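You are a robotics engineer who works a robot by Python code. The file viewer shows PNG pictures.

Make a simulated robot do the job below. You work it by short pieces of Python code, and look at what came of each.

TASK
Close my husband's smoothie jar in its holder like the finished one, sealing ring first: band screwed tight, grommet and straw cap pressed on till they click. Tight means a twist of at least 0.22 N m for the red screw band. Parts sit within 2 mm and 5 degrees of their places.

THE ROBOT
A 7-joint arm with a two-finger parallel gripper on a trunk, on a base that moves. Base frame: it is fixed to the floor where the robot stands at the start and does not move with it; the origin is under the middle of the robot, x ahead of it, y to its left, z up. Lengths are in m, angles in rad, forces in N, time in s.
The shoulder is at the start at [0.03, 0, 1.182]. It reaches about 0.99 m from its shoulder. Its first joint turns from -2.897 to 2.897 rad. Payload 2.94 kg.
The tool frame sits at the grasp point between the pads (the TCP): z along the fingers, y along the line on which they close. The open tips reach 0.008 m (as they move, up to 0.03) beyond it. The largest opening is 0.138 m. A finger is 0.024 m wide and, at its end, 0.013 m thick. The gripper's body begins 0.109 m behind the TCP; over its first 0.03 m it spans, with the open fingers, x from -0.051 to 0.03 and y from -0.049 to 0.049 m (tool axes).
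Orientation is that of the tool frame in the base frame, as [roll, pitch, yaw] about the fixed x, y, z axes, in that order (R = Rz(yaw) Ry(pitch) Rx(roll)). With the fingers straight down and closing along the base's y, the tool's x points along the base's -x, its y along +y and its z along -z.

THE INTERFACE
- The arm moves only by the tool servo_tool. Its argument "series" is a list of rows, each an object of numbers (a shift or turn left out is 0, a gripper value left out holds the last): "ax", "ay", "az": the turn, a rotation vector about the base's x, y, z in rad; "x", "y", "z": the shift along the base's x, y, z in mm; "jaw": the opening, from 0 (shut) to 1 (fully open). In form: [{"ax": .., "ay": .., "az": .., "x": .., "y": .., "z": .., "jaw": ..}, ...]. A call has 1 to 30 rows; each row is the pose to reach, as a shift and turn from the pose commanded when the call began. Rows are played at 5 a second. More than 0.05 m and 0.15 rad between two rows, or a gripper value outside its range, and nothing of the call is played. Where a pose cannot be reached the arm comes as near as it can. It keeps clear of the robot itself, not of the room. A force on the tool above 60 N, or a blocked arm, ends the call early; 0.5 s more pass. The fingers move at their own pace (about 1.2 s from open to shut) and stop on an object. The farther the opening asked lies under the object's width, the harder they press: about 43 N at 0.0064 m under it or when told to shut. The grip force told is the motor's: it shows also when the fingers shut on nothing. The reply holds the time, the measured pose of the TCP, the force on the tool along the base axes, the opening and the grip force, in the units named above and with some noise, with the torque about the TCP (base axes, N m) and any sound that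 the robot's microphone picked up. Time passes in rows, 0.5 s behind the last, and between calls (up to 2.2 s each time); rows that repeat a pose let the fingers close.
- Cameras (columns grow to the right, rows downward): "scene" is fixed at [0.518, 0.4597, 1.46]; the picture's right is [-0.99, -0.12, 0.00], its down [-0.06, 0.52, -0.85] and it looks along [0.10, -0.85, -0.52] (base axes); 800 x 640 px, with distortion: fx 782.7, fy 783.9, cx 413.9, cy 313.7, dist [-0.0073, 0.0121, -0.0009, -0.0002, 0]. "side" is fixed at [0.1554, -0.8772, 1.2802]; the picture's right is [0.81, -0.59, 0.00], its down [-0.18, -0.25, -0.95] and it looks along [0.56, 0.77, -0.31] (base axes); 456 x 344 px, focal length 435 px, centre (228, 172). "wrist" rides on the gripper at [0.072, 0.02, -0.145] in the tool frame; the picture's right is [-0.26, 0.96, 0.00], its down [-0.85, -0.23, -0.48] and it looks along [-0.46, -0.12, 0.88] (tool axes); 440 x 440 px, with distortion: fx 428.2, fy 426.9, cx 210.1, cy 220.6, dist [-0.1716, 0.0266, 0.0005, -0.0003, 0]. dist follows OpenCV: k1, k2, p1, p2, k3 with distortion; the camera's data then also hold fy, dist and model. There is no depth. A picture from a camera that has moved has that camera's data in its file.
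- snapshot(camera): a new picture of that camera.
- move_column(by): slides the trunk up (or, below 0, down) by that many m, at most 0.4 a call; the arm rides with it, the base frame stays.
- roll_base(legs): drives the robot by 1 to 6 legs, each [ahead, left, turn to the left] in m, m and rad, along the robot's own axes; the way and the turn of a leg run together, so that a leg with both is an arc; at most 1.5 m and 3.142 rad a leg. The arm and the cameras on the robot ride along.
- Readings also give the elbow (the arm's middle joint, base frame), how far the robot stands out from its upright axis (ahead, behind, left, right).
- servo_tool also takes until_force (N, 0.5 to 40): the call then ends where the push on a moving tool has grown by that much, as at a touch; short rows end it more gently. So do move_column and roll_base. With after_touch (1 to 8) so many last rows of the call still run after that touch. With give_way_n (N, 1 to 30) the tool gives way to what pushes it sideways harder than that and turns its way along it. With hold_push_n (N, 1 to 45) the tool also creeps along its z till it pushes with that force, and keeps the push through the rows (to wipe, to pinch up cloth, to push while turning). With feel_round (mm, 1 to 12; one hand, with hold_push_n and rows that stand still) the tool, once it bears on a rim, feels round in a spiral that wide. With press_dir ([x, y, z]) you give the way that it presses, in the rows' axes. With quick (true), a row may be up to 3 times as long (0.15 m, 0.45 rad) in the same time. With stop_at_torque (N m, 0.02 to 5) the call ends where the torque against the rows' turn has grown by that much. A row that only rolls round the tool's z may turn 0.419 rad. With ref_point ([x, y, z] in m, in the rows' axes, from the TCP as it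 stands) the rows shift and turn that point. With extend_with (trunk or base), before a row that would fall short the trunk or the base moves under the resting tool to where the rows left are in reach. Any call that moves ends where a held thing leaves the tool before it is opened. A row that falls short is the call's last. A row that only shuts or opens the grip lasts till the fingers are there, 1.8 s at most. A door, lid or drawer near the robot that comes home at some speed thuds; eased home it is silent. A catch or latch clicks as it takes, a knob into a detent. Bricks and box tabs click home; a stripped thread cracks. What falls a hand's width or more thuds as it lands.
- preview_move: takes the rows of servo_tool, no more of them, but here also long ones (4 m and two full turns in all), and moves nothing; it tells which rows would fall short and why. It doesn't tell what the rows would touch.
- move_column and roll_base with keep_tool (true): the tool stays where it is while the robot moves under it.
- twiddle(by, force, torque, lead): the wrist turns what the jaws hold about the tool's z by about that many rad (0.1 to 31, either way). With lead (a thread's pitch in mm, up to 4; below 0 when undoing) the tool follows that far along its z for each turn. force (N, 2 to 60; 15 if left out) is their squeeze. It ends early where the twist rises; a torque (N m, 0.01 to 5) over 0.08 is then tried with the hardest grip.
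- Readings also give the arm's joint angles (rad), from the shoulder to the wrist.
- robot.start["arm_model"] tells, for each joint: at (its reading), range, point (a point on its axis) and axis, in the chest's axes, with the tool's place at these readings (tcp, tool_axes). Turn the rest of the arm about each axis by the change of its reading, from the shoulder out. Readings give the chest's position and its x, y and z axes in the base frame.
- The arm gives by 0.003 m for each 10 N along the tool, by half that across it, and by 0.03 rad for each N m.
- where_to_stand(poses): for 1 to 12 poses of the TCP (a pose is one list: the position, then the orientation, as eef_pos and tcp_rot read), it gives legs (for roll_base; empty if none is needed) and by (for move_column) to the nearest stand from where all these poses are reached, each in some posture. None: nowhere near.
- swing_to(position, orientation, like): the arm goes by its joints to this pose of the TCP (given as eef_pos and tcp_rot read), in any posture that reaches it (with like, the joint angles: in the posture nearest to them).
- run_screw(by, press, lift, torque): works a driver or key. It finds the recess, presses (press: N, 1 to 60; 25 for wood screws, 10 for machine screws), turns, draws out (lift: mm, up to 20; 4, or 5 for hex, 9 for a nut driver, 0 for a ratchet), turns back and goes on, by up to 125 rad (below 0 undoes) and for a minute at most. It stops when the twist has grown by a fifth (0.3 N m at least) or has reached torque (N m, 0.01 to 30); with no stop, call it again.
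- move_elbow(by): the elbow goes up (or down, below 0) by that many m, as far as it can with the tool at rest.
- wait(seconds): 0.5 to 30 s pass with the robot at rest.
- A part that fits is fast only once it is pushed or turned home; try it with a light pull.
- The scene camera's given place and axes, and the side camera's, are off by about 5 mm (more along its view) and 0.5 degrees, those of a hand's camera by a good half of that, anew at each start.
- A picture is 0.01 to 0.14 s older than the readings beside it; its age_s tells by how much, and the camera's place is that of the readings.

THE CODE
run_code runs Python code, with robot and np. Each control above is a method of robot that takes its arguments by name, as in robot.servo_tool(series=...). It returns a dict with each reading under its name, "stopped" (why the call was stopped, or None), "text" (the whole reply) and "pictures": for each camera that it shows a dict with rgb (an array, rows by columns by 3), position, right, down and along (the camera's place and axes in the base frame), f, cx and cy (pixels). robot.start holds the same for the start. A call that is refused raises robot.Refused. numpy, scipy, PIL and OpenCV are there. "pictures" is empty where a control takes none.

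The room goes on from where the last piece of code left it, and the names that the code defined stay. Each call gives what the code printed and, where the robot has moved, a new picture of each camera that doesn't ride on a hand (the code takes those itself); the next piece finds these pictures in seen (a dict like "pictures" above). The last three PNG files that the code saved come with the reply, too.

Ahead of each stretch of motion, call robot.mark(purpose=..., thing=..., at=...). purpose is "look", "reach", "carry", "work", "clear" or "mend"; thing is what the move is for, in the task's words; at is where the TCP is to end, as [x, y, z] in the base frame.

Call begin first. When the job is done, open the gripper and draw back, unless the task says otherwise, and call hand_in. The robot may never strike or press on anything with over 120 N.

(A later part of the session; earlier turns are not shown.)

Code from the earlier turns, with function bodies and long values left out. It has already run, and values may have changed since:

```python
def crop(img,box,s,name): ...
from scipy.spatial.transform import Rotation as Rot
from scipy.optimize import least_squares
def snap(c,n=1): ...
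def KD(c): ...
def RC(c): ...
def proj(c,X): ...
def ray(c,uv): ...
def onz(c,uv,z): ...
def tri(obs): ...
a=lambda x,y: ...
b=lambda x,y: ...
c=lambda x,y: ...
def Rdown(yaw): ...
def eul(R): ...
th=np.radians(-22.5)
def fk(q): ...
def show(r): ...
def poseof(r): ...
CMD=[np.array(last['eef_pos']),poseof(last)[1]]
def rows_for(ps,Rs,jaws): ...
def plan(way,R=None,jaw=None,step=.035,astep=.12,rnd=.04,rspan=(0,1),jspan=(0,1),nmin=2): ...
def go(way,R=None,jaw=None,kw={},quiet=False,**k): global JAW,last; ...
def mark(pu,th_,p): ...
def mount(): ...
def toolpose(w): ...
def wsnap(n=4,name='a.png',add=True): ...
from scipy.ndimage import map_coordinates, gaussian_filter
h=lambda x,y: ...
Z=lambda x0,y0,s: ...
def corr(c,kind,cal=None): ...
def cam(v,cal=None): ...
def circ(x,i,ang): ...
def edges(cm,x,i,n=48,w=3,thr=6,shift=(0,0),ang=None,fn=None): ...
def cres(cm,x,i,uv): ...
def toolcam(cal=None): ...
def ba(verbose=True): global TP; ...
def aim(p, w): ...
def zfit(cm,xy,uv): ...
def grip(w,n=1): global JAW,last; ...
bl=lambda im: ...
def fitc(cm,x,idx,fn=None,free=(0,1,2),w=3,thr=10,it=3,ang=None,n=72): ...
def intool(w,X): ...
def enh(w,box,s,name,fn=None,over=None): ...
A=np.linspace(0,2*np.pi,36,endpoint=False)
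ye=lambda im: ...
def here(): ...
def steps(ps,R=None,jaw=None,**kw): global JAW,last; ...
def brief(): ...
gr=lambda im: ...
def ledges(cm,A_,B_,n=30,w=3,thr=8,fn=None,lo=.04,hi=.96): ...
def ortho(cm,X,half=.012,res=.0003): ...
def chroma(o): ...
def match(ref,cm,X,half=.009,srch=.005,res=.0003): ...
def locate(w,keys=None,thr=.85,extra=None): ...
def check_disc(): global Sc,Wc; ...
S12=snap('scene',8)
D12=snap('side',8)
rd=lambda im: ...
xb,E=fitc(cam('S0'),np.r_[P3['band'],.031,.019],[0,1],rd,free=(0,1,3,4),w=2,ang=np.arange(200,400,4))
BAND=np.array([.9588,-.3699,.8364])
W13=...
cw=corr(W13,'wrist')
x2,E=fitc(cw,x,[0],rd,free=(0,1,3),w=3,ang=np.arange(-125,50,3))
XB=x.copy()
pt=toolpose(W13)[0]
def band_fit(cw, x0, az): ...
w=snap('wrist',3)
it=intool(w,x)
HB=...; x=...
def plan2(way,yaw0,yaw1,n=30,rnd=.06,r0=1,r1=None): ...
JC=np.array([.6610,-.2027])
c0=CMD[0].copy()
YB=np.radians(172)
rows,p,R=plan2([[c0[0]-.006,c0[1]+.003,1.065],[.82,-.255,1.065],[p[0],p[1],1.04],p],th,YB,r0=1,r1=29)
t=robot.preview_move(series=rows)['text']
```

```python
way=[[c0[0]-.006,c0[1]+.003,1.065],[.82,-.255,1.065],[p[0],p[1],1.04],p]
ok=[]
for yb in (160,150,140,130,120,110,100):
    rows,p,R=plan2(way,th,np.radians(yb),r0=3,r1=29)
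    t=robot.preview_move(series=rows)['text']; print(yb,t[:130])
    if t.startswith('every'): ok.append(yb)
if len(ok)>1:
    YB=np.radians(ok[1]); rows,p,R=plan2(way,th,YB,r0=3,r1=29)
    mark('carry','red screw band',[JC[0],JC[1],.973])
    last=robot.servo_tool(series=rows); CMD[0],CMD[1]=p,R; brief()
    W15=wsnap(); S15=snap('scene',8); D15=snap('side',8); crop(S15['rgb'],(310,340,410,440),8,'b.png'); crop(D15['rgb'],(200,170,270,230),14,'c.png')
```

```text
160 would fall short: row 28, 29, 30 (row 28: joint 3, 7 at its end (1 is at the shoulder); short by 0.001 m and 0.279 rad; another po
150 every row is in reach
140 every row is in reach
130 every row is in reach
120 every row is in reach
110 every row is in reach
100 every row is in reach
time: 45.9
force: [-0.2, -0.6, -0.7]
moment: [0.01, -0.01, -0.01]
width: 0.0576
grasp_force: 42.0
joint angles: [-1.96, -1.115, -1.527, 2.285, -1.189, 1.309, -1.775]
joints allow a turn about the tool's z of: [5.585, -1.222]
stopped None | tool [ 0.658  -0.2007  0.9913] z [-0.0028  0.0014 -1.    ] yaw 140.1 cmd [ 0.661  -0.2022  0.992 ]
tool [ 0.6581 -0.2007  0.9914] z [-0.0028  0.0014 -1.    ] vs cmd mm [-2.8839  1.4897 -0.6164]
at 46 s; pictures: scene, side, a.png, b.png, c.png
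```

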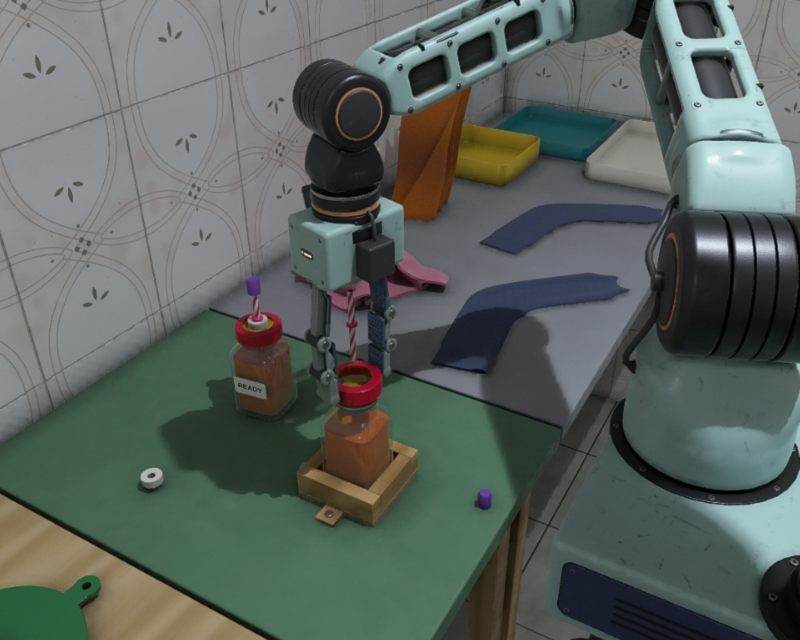

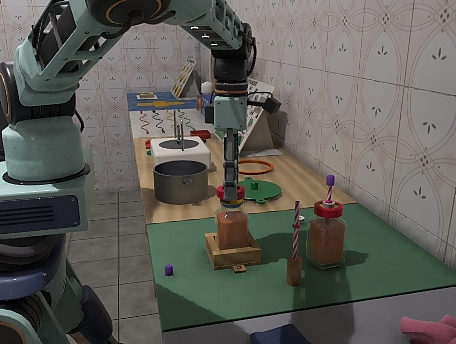

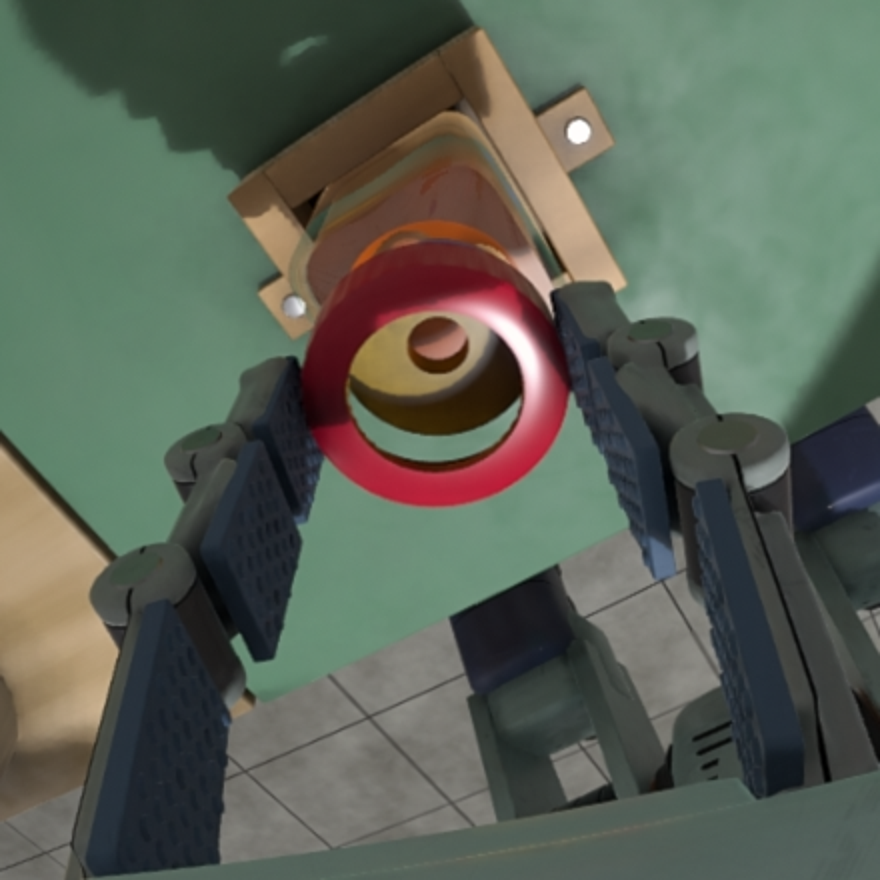

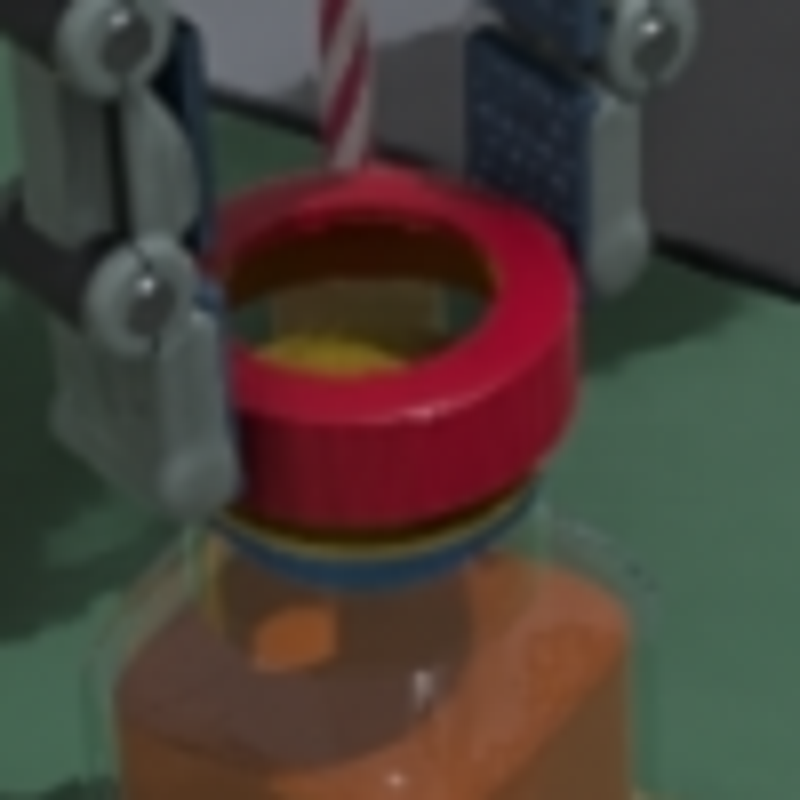

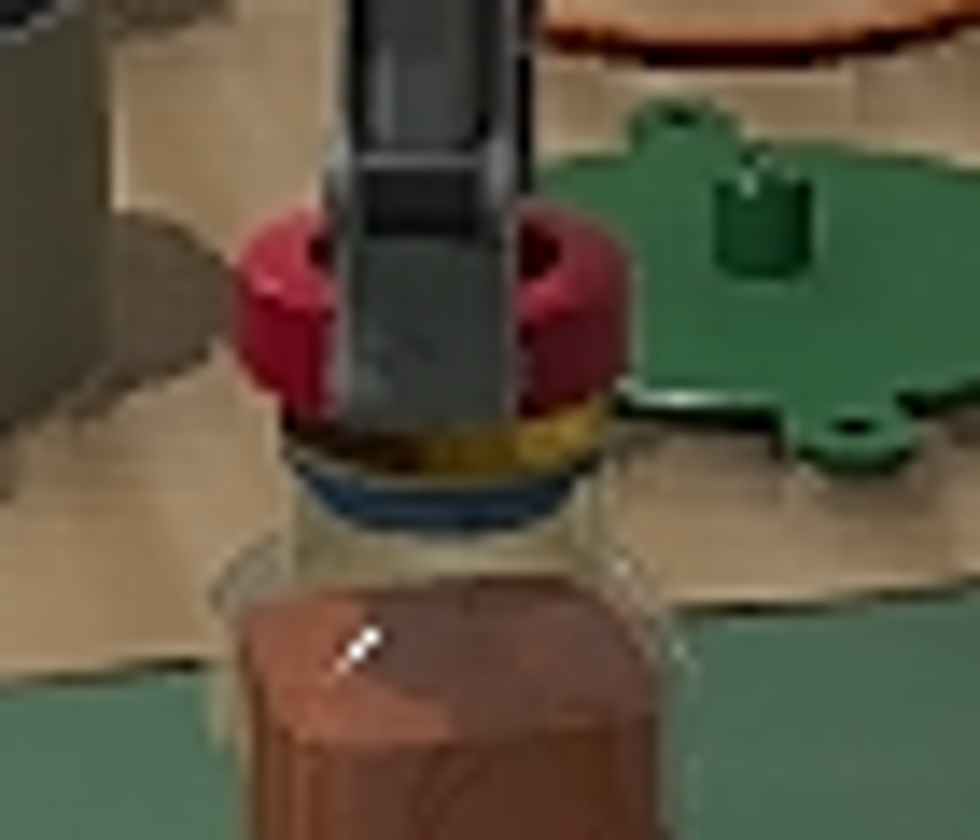

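```python
def side_mid(cm,z,fn,half,c=(.661,-.2025)):  # lateral middle of an upright cylinder at height z
    v=np.r_[c,z]-cm['position']; l=np.array([v[1],-v[0],0]); l/=np.linalg.norm(l)
    s=np.arange(-.04,.04,.0001); uv=proj(cm,np.r_[c,z]+s[:,None]*l); pr=map_coordinates(fn(cm['f32']),[uv[:,1],uv[:,0]],order=3)
    g=np.abs(np.gradient(gaussian_filter(pr,12))); e=[]
    for sg in(-1,1):
        m=np.abs(s-sg*half)<.005; e.append(s[m][g[m].argmax()])
    return l[:2],np.array(e)*1000,np.mean(e)*1000
def check_band(W,S,D):
    cw=corr(W,'wrist'); pt,Rt=toolpose(W); az=np.degrees(np.arctan2(cw['along'][1],cw['along'][0]))
    xb_=band_fit(cw,pt+Rt@HB,az); print('in tool',intool(W,xb_))
    xb_[:3]=pt+Rt@HB
    xs=band_fit(corr(S,'scene'),xb_,-70)
    xs,_=fitc(corr(S,'scene'),np.r_[xb_[:3],.0284,.0184],[1],rd,free=(0,2),ang=np.arange(70,190,3))
    xs,_=fitc(corr(S,'scene'),np.r_[xb_[:3],.0284,.0184],[0],rd,free=(0,2),ang=np.arange(200,330,3))
    xo,_=fitc(cw,np.r_[JC,.949,.0243,.0072],[0],None,free=(0,1),ang=np.arange(az-45,az+45,2),w=4)
    xh,_=fitc(cw,xo,[1],None,free=(0,1),w=2)
    print('offset band - disc mm',(xb_-xo)[:3]*1000,(xb_-xh)[:3]*1000)
    print('side band',side_mid(corr(D,'side'),xb_[2]-.007,rd,.0287),'disc',side_mid(corr(D12,'side'),.948,lambda im:im[...,2],.0243))
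    print('scene band',side_mid(corr(S,'scene'),xb_[2]-.008,rd,.0287),'disc',side_mid(corr(S12,'scene'),.949,ye,.0243),'rim',side_mid(cam('S5'),.9445,gr,.027))
    enh(W,(150,110,290,260),7,'c.png',None,[proj(cw,circ(xh,1,A)),proj(cw,circ(xo,0,A)),proj(cw,circ(xb_,0,A))])
check_band(W15,S15,D15)
```

```text
band [ 0.6584 -0.2012  0.9746] 77 mad 0.20
in tool [0.0005 0.0002 0.0168]
  band [ 0.6637 -0.2156  0.9626] 72 mad 0.20
  fit [ 0.6607 -0.2011  0.9737  0.0284  0.0184] n 40 mad 0.08
  fit [ 0.6604 -0.2011  0.973   0.0284  0.0184] n 42 mad 0.38
  fit [ 0.6577 -0.2024  0.949   0.0243  0.0072] n 45 mad 0.08
  fit [ 0.6576 -0.2022  0.949   0.0243  0.0072] n 72 mad 0.21
offset band - disc mm [ 0.5564  1.2454 25.5636] [ 0.6492  1.098  25.5636]
side band (array([ 0.7993, -0.6009]), array([-31. ,  26.6]), np.float64(-2.199999999998918)) disc (array([ 0.7993, -0.6009]), array([-22.5,  20. ]), np.float64(-1.2499999999988909))
scene band (array([-0.9785, -0.2061]), array([-29.8,  28.6]), np.float64(-0.5999999999988723)) disc (array([-0.9785, -0.2061]), array([-24.3,  24.6]), np.float64(0.15000000000114921)) rim (array([-0.9785, -0.2061]), array([-25. ,  24.1]), np.float64(-0.44999999999886797))
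at 46 s; pictures: c.png
```

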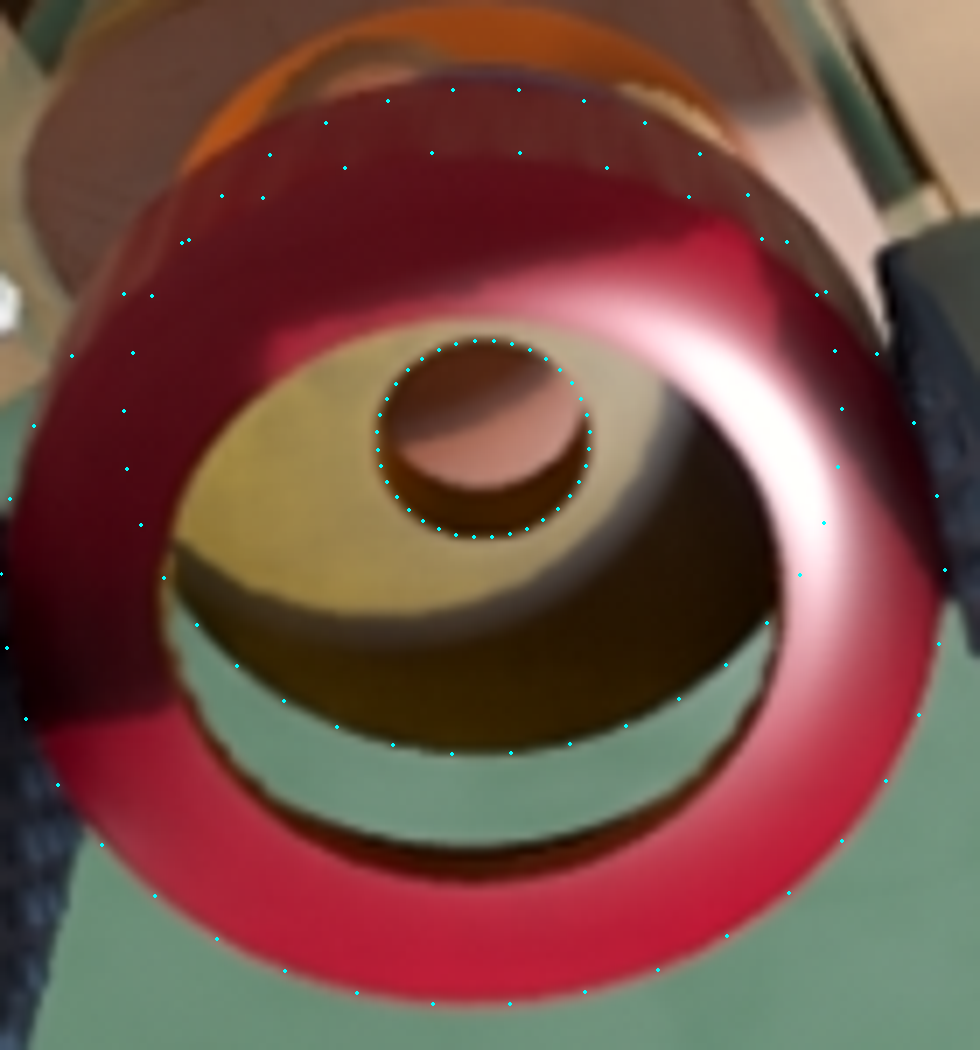

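```python
c0=CMD[0].copy(); CB=c0+[.0001,-.0013,0]
steps([CB+[0,0,-dz] for dz in np.r_[.001,.004,np.arange(.006,.025,.0015)]],until_force=5)
W16=wsnap(add=False); S16=snap('scene',8); D16=snap('side',8); crop(S16['rgb'],(310,340,410,440),8,'b.png')
check_band(W16,S16,D16)
```

```text
time: 48.4
force: [0.0, -0.2, -0.3]
moment: [0.01, 0.0, 0.0]
width: 0.0576
grasp_force: 41.8
joint angles: [-1.97, -1.124, -1.564, 2.29, -1.218, 1.286, -1.766]
joints allow a turn about the tool's z of: [5.585, -1.222]
stopped in row 10: the force on the tool changed by as much as was asked; the commanded pose now lies on the row's line, as far along as the tool got
stopped stopped in row 10: the force on the tool changed by as much as was asked; the commanded pose now lies on the row's line, as far along as the tool got | tool [ 0.66   -0.2021  0.9803] z [-0.0024  0.0048 -1.    ] yaw 140.0 cmd [ 0.66   -0.2021  0.9803]
tool [ 0.66   -0.2021  0.9803] z [-0.0024  0.0048 -1.    ] vs cmd mm [0. 0. 0.]
  band [ 0.6602 -0.2025  0.9635] 77 mad 0.11
in tool [0.0005 0.0002 0.0168]
  band [ 0.6643 -0.2135  0.9525] 70 mad 0.20
  fit [ 0.6619 -0.2025  0.9613  0.0284  0.0184] n 40 mad 0.10
  fit [ 0.6616 -0.2025  0.9606  0.0284  0.0184] n 42 mad 0.35
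  fit [ 0.6586 -0.2019  0.949   0.0243  0.0072] n 33 mad 0.26
  fit [ 0.6588 -0.2018  0.949   0.0243  0.0072] n 72 mad 0.30
offset band - disc mm [ 1.5657 -0.553  14.4512] [ 1.415  -0.6897 14.4512]
side band (array([ 0.7993, -0.6009]), array([-28.9,  28.4]), np.float64(-0.24999999999886224)) disc (array([ 0.7993, -0.6009]), array([-22.5,  20. ]), np.float64(-1.2499999999988909))
scene band (array([-0.9785, -0.2061]), array([-31. ,  27.7]), np.float64(-1.6499999999989023)) disc (array([-0.9785, -0.2061]), array([-24.3,  24.6]), np.float64(0.15000000000114921)) rim (array([-0.9785, -0.2061]), array([-25. ,  24.1]), np.float64(-0.44999999999886797))
at 48 s; pictures: scene, side, a.png, b.png, c.png
```

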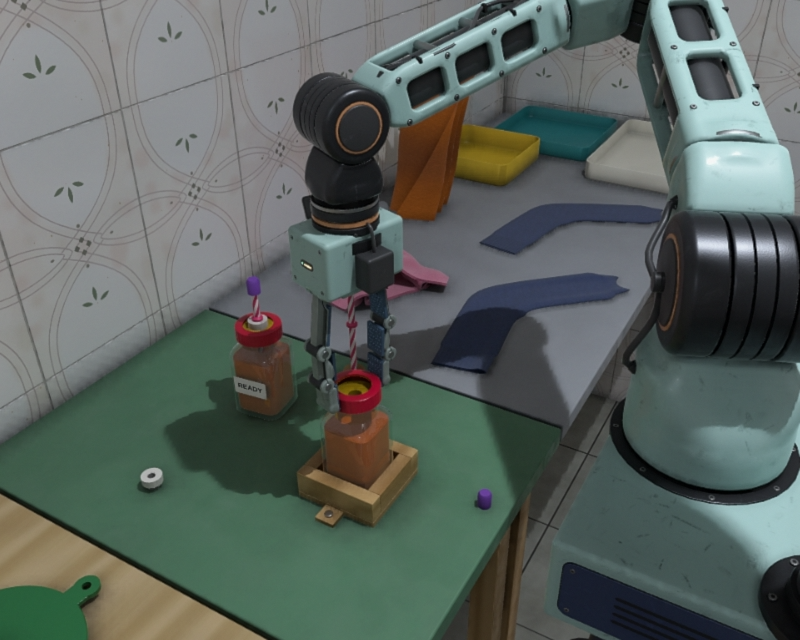

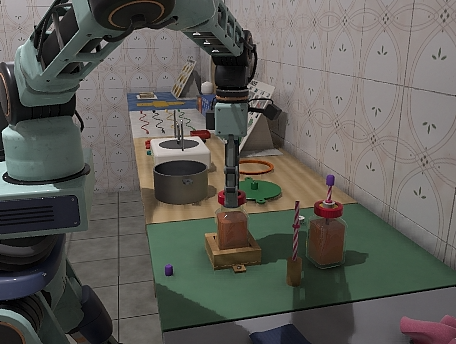

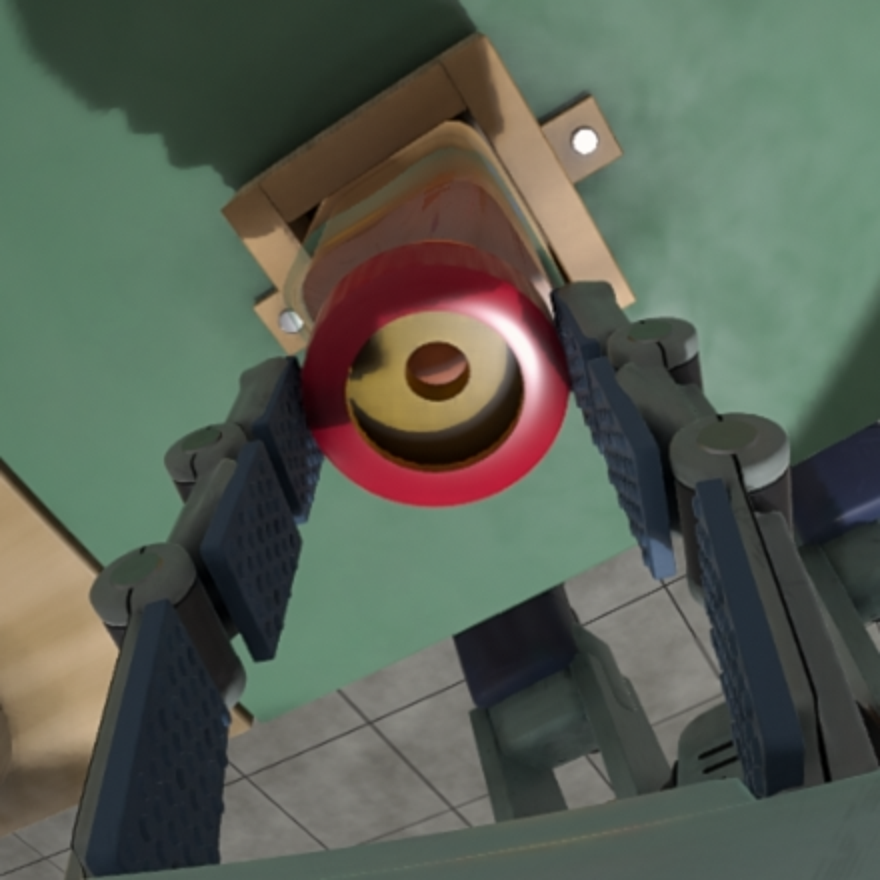

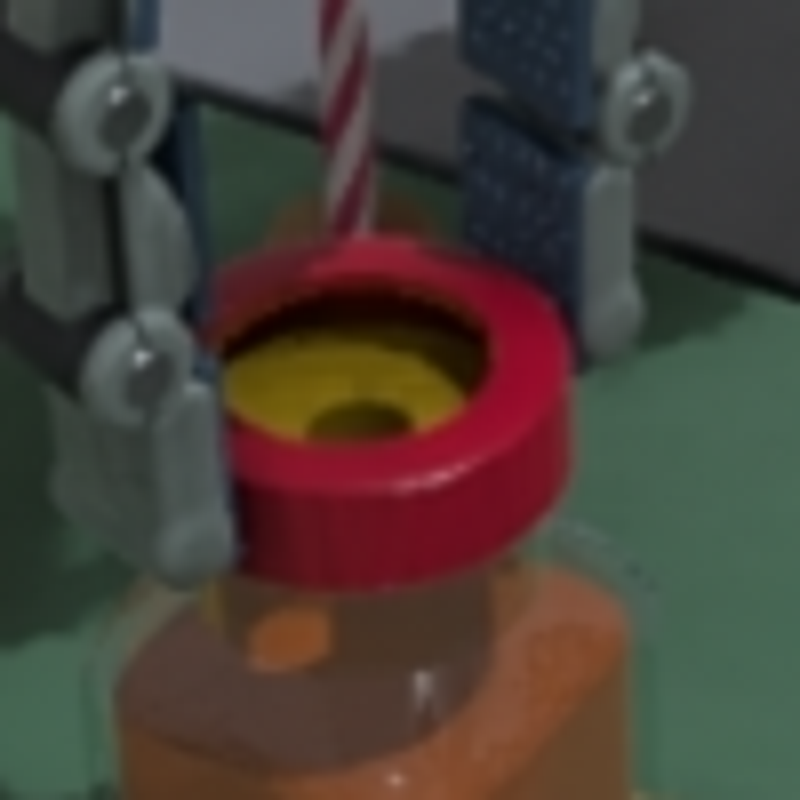

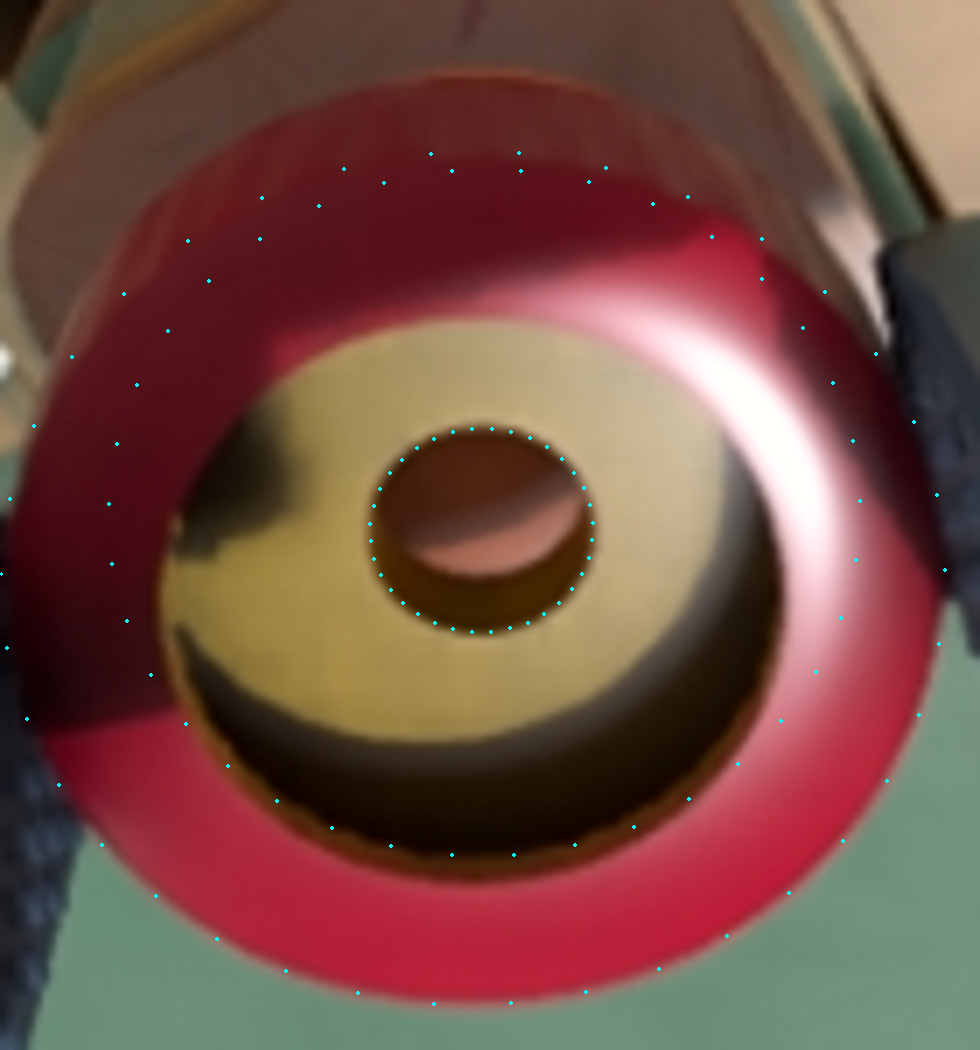

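```python
c0=CMD[0].copy(); CB=c0+[-.001,.0001,0]
steps([CB+[0,0,-dz] for dz in np.r_[-.0003,0,np.arange(.001,.011,.0012)]],until_force=6)
W17=wsnap(add=False); S17=snap('scene',8); D17=snap('side',8); crop(S17['rgb'],(310,340,410,440),8,'b.png')
check_band(W17,S17,D17)
```

```text
time: 50.7
force: [-0.9, -0.4, 0.8]
moment: [-0.06, 0.02, -0.01]
width: 0.0576
grasp_force: 41.4
joint angles: [-1.972, -1.126, -1.574, 2.295, -1.227, 1.279, -1.763]
joints allow a turn about the tool's z of: [5.585, -1.222]
stopped in row 9: the force on the tool changed by as much as was asked; the commanded pose now lies on the row's line, as far along as the tool got
stopped stopped in row 9: the force on the tool changed by as much as was asked; the commanded pose now lies on the row's line, as far along as the tool got | tool [ 0.6599 -0.2015  0.9763] z [-0.0038  0.005  -1.    ] yaw 140.0 cmd [ 0.6599 -0.2015  0.9763]
tool [ 0.6599 -0.2015  0.9763] z [-0.0038  0.005  -1.    ] vs cmd mm [0. 0. 0.]
  band [ 0.6602 -0.202   0.9594] 76 mad 0.11
in tool [0.0007 0.0002 0.017 ]
  band [ 0.6629 -0.212   0.9493] 70 mad 0.25
  fit [ 0.6607 -0.2019  0.9575  0.0284  0.0184] n 40 mad 0.10
  fit [ 0.6606 -0.2019  0.9569  0.0284  0.0184] n 42 mad 0.49
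  fit [ 0.6594 -0.2015  0.949   0.0243  0.0072] n 34 mad 0.39
  fit [ 0.6593 -0.2011  0.949   0.0243  0.0072] n 72 mad 0.31
offset band - disc mm [ 0.6863 -0.3104 10.5266] [ 0.7088 -0.7398 10.5266]
side band (array([ 0.7993, -0.6009]), array([-29.3,  27.5]), np.float64(-0.8999999999988808)) disc (array([ 0.7993, -0.6009]), array([-22.5,  20. ]), np.float64(-1.2499999999988909))
scene band (array([-0.9785, -0.2061]), array([-25. ,  28.5]), np.float64(1.750000000001195)) disc (array([-0.9785, -0.2061]), array([-24.3,  24.6]), np.float64(0.15000000000114921)) rim (array([-0.9785, -0.2061]), array([-25. ,  24.1]), np.float64(-0.44999999999886797))
at 51 s; pictures: scene, side, a.png, b.png, c.png
```

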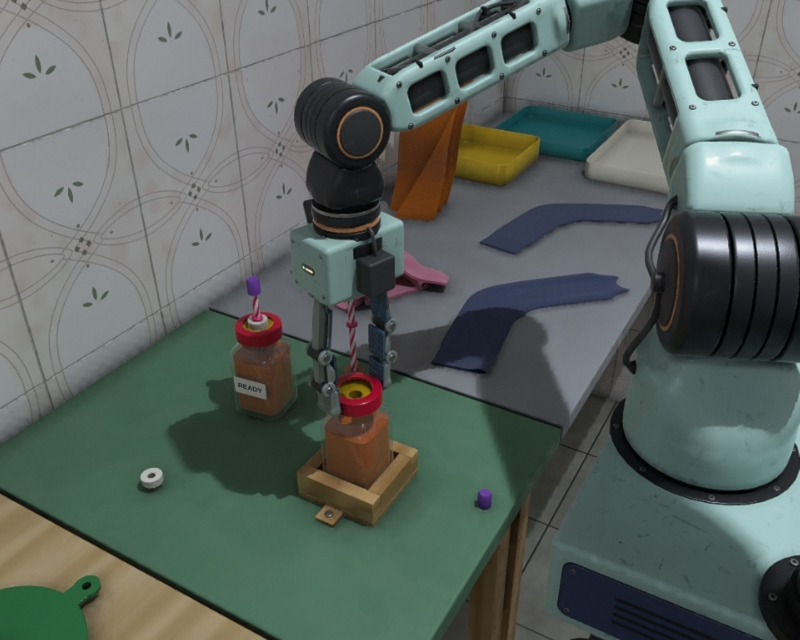

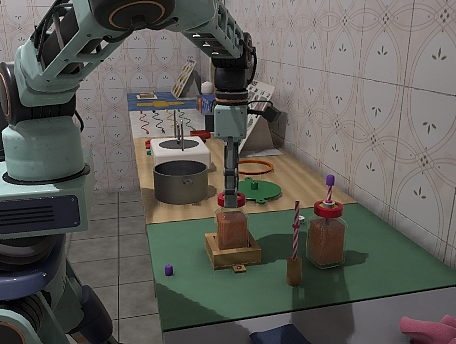

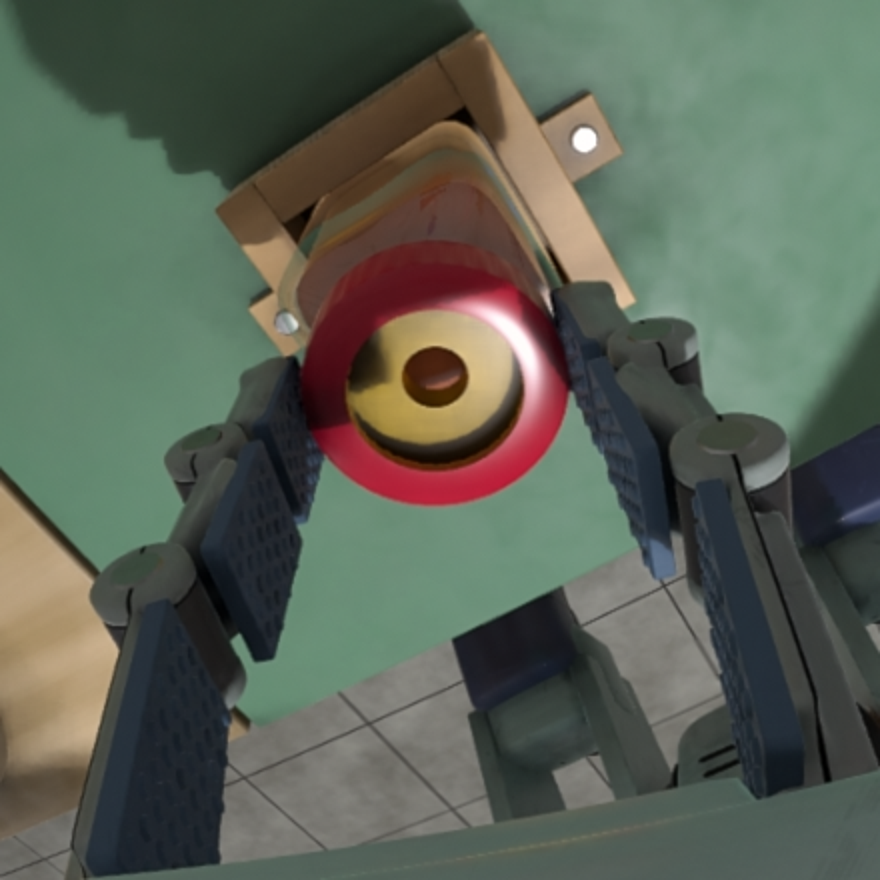

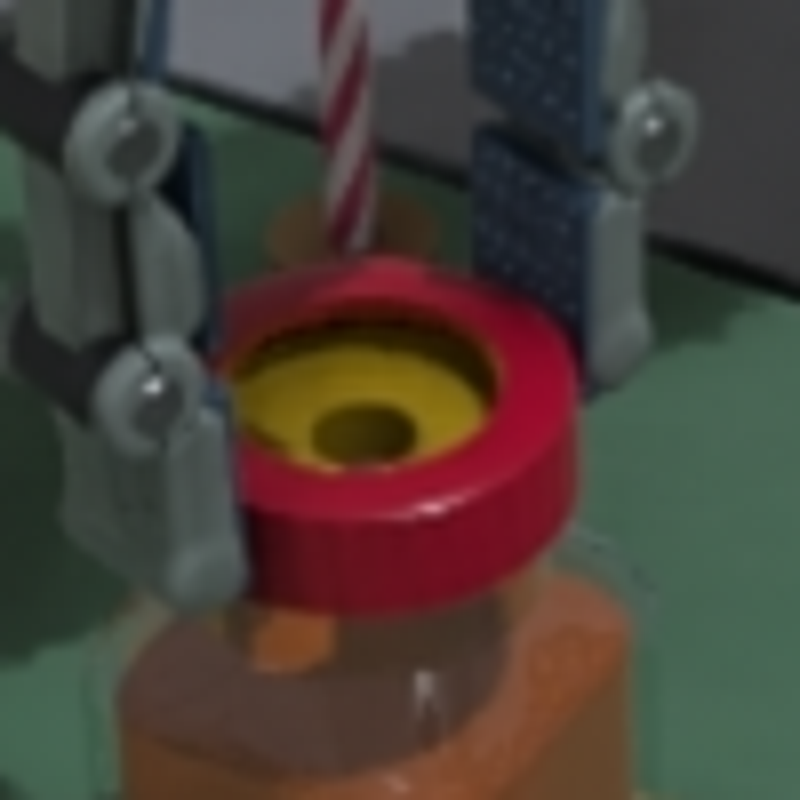

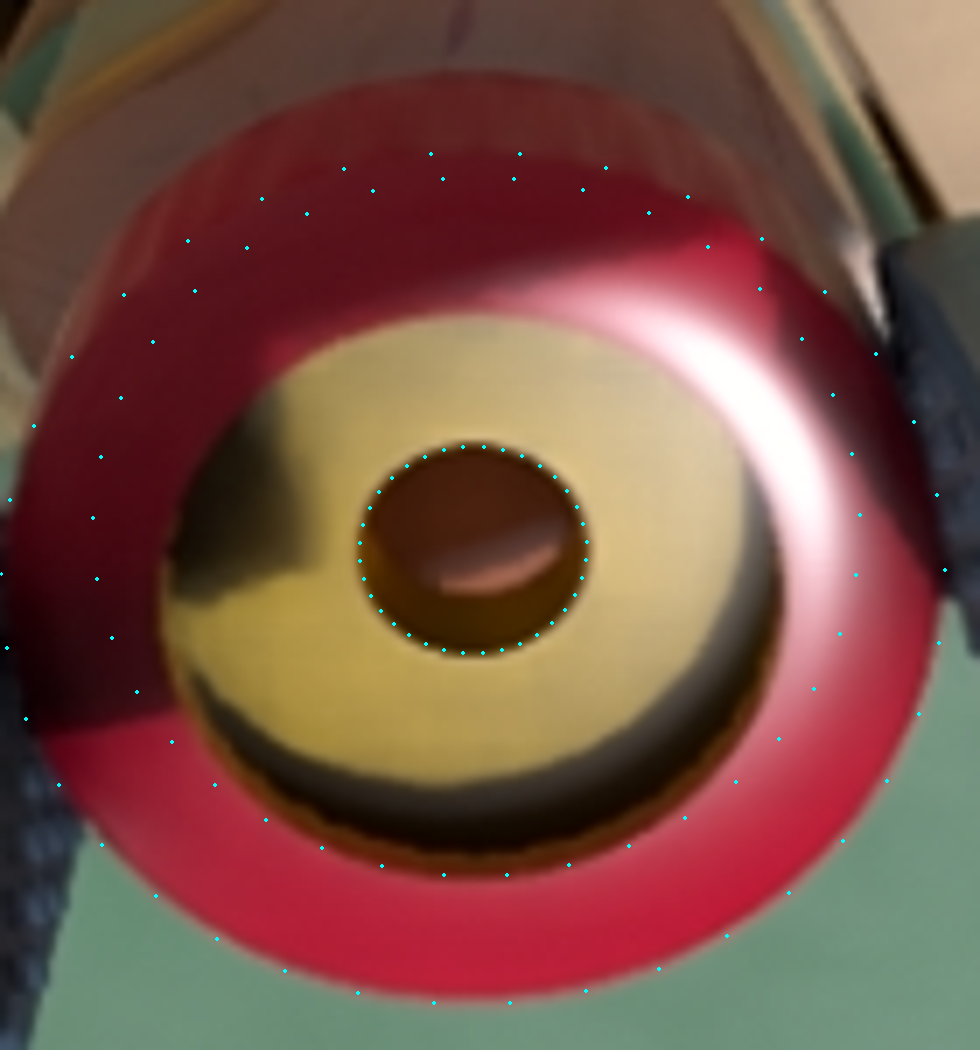

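```python
pt,Rt=here(); ref=Rt@[.0005,.0002,0]
ang=np.cumsum(np.r_[.08,.15,[.22]*15,.18,.15,[.12]*11]); print(ang[-1])
rows=[{'az':-float(a_)} for a_ in ang]
t=robot.preview_move(series=rows)['text']; print(t)
if t.startswith('every'):
    mark('work','red screw band',pt-[0,0,.004])
    try:
        last=robot.servo_tool(series=rows,hold_push_n=5,stop_at_torque=.15,ref_point=[float(v) for v in ref])
        CMD[0],CMD[1]=here(); brief()
        W18=wsnap(add=False); S18=snap('scene',8); D18=snap('side',8); crop(S18['rgb'],(310,340,410,440),8,'b.png'); crop(D18['rgb'],(200,170,270,230),14,'c.png')
    except robot.Refused as e: print('refused',e)
```

```text
5.180000000000002
every row is in reach
time: 57.2
force: [1.5, 1.3, 2.3]
moment: [0.0, -0.01, 0.02]
width: 0.0576
grasp_force: 41.5
joint angles: [-2.492, -0.346, -2.431, 2.297, -0.394, 0.613, 2.704]
joints allow a turn about the tool's z of: [0.349, -6.283]
stopped None | tool [ 0.6608 -0.2013  0.9731] z [ 0.0002  0.0004 -1.    ] yaw -156.7 cmd [ 0.6608 -0.2013  0.9731]
tool [ 0.6608 -0.2013  0.9731] z [ 0.0002  0.0004 -1.    ] vs cmd mm [0. 0. 0.]
at 57 s; pictures: scene, side, a.png, b.png, c.png
```

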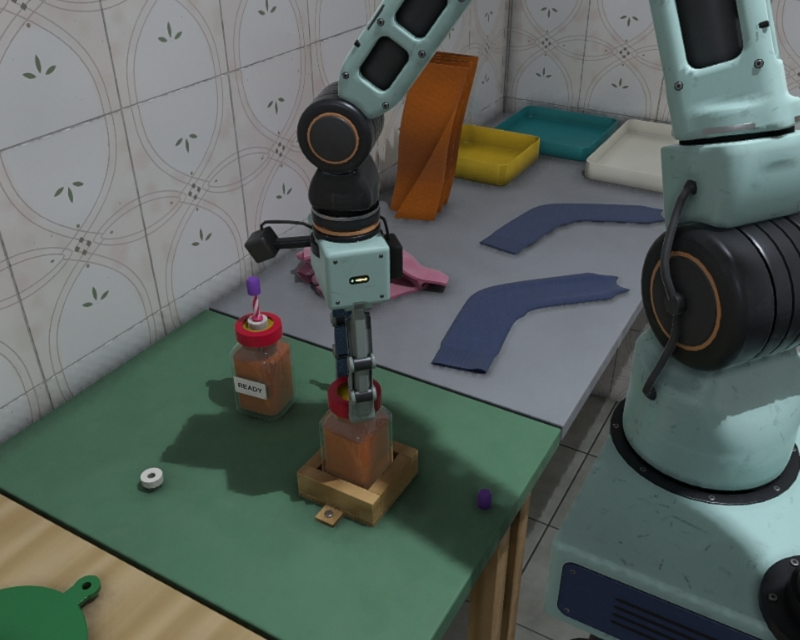

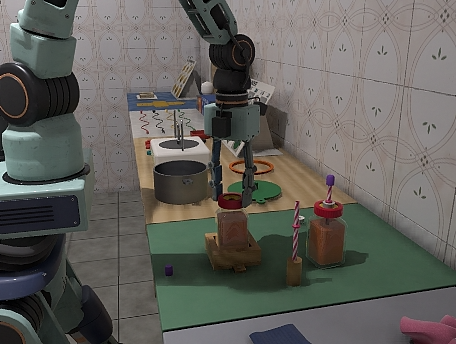

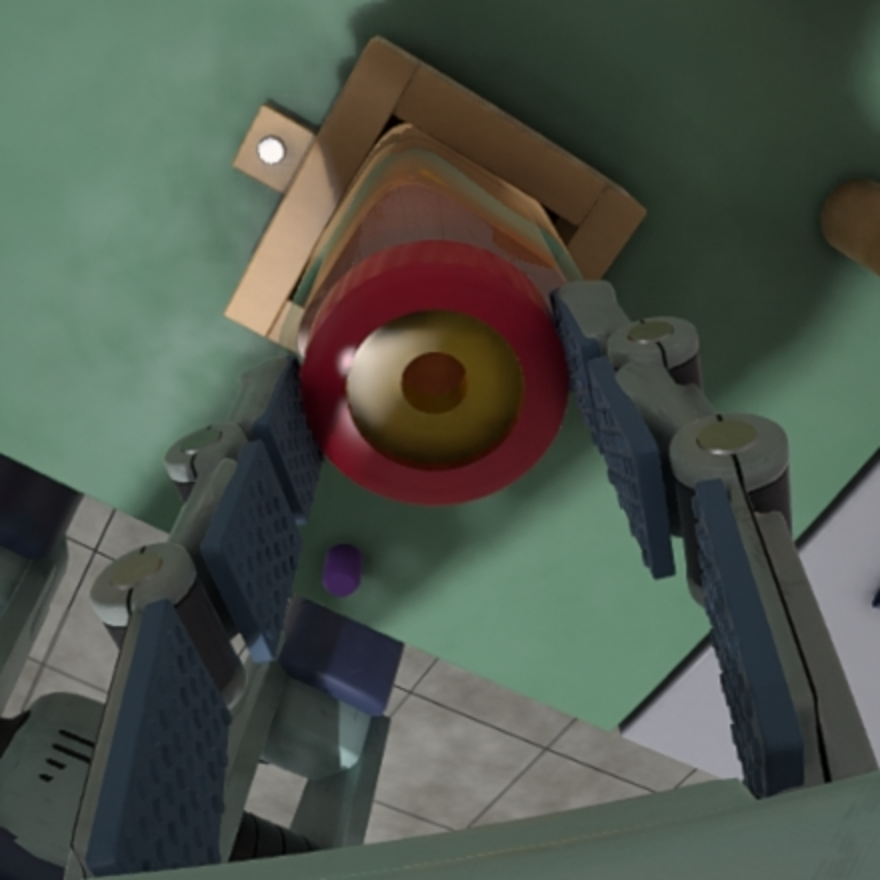

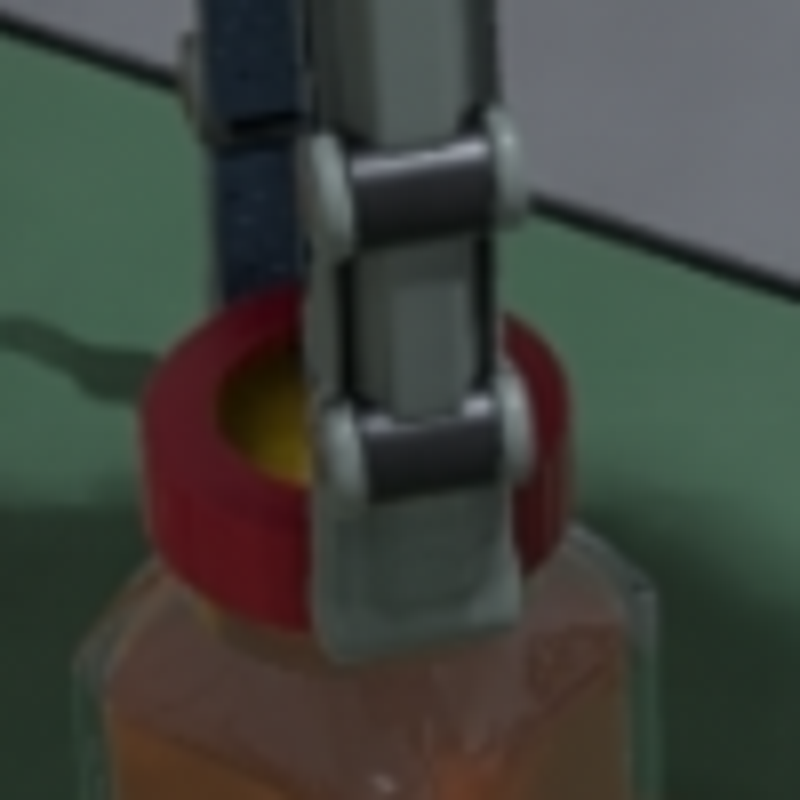

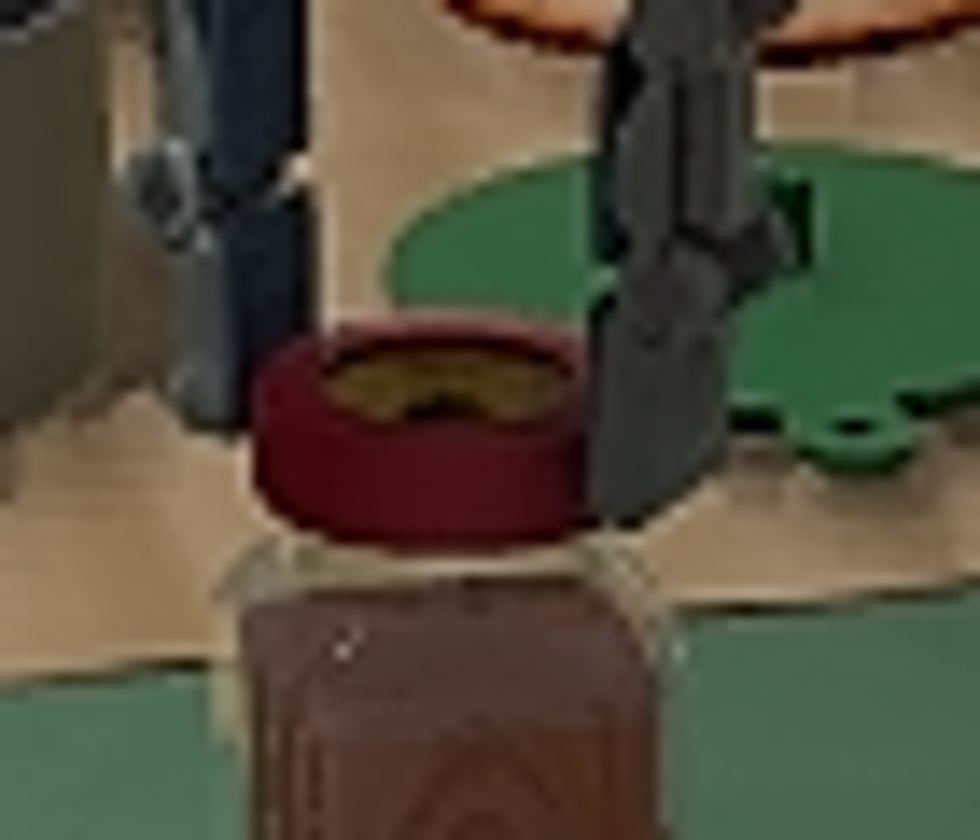

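```python
mark('work','red screw band',CMD[0])
back=np.cumsum(np.r_[.15,.3,[.4]*6,.3,.15])
rows=[{'jaw':.068/.138}]+[{'az':float(a_),'z':.5} for a_ in back]
last=robot.servo_tool(series=rows); CMD[0],CMD[1]=here(); brief(); JAW=.068/.138
w=snap('wrist',3); cw=corr(w,'wrist'); pt,Rt=toolpose(w); az=np.degrees(np.arctan2(cw['along'][1],cw['along'][0]))
x=band_fit(cw,pt+Rt@HB,az); it=intool(w,x); print(it); crop(w['rgb'],(0,0,440,440),2,'a.png')
```

```text
time: 60.1
force: [0.5, 0.2, 0.7]
moment: [0.01, 0.0, -0.05]
width: 0.0674
grasp_force: 0.0
joint angles: [-1.998, -0.881, -1.717, 2.295, -1.084, 1.042, 0.007]
joints allow a turn about the tool's z of: [3.665, -3.142]
stopped None | tool [ 0.6611 -0.2015  0.9732] z [ 0.0009  0.0002 -1.    ] yaw 32.4 cmd [ 0.6611 -0.2015  0.9732]
  band [ 0.66   -0.2012  0.9569] 84 mad 0.11
[0.0007 0.0008 0.0163]
at 60 s; pictures: scene, side, a.png
```

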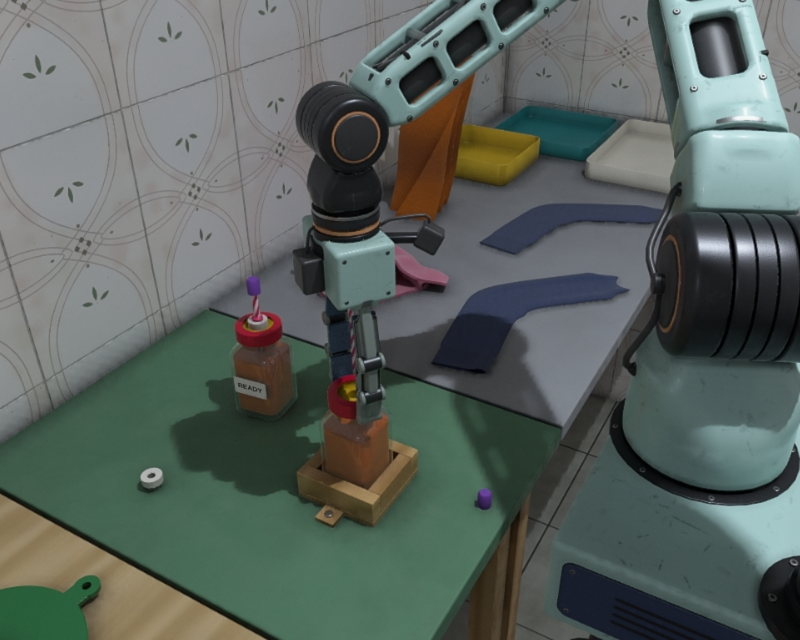

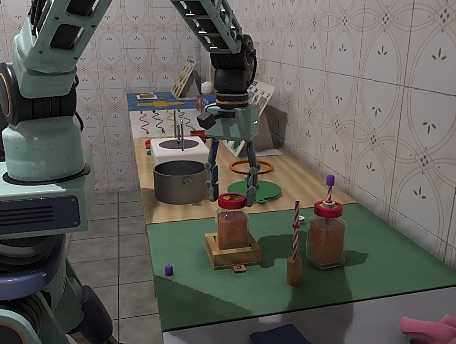

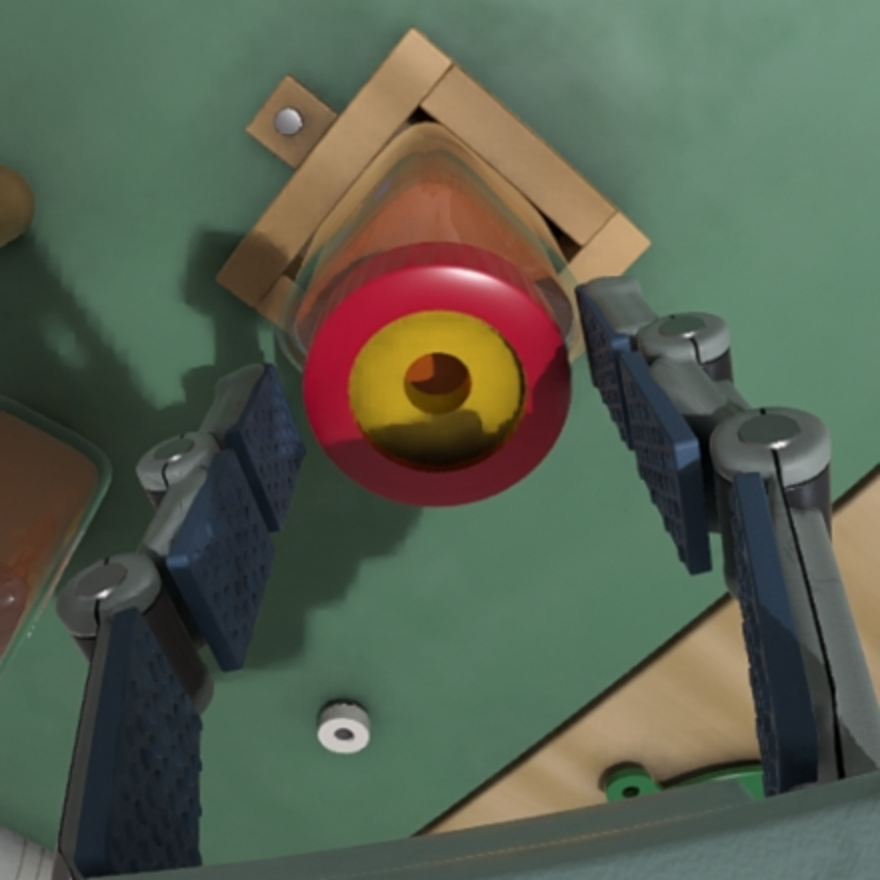

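```python
W19=w
sh=Rt@[.0005,.0006,0]
steps([CMD[0]+sh]*3,jaw=.050/.138)
ang=np.cumsum(np.r_[.06,[.11]*29])
last=robot.servo_tool(series=[{'az':-float(a_)} for a_ in ang],hold_push_n=4,stop_at_torque=.2)
CMD[0],CMD[1]=here(); brief()
W20=wsnap(add=False)
```

```text
time: 61.3
force: [-0.1, -1.4, -0.2]
mean force: [-0.08, -1.95, 0.29]
moment: [-0.08, -0.01, 0.04]
width: 0.0576
grasp_force: 42.2
joint angles: [-1.997, -0.876, -1.716, 2.3, -1.086, 1.04, 0.01]
joints allow a turn about the tool's z of: [3.665, -3.142]
stopped None | tool [ 0.6586 -0.2019  0.9723] z [ 0.0004 -0.0021 -1.    ] yaw 32.3 cmd [ 0.6603 -0.2012  0.9732]
time: 67.9
force: [3.1, 0.8, 2.7]
moment: [0.03, -0.07, 0.03]
width: 0.0576
grasp_force: 41.8
joint angles: [-2.407, -0.377, -2.334, 2.3, -0.468, 0.621, 2.716]
joints allow a turn about the tool's z of: [0.349, -6.283]
stopped None | tool [ 0.6597 -0.2014  0.9709] z [ 0.0021  0.0015 -1.    ] yaw -153.9 cmd [ 0.6597 -0.2014  0.9709]
tool [ 0.6597 -0.2014  0.9709] z [ 0.0021  0.0015 -1.    ] vs cmd mm [0. 0. 0.]
at 68 s; pictures: scene, side, a.png
```

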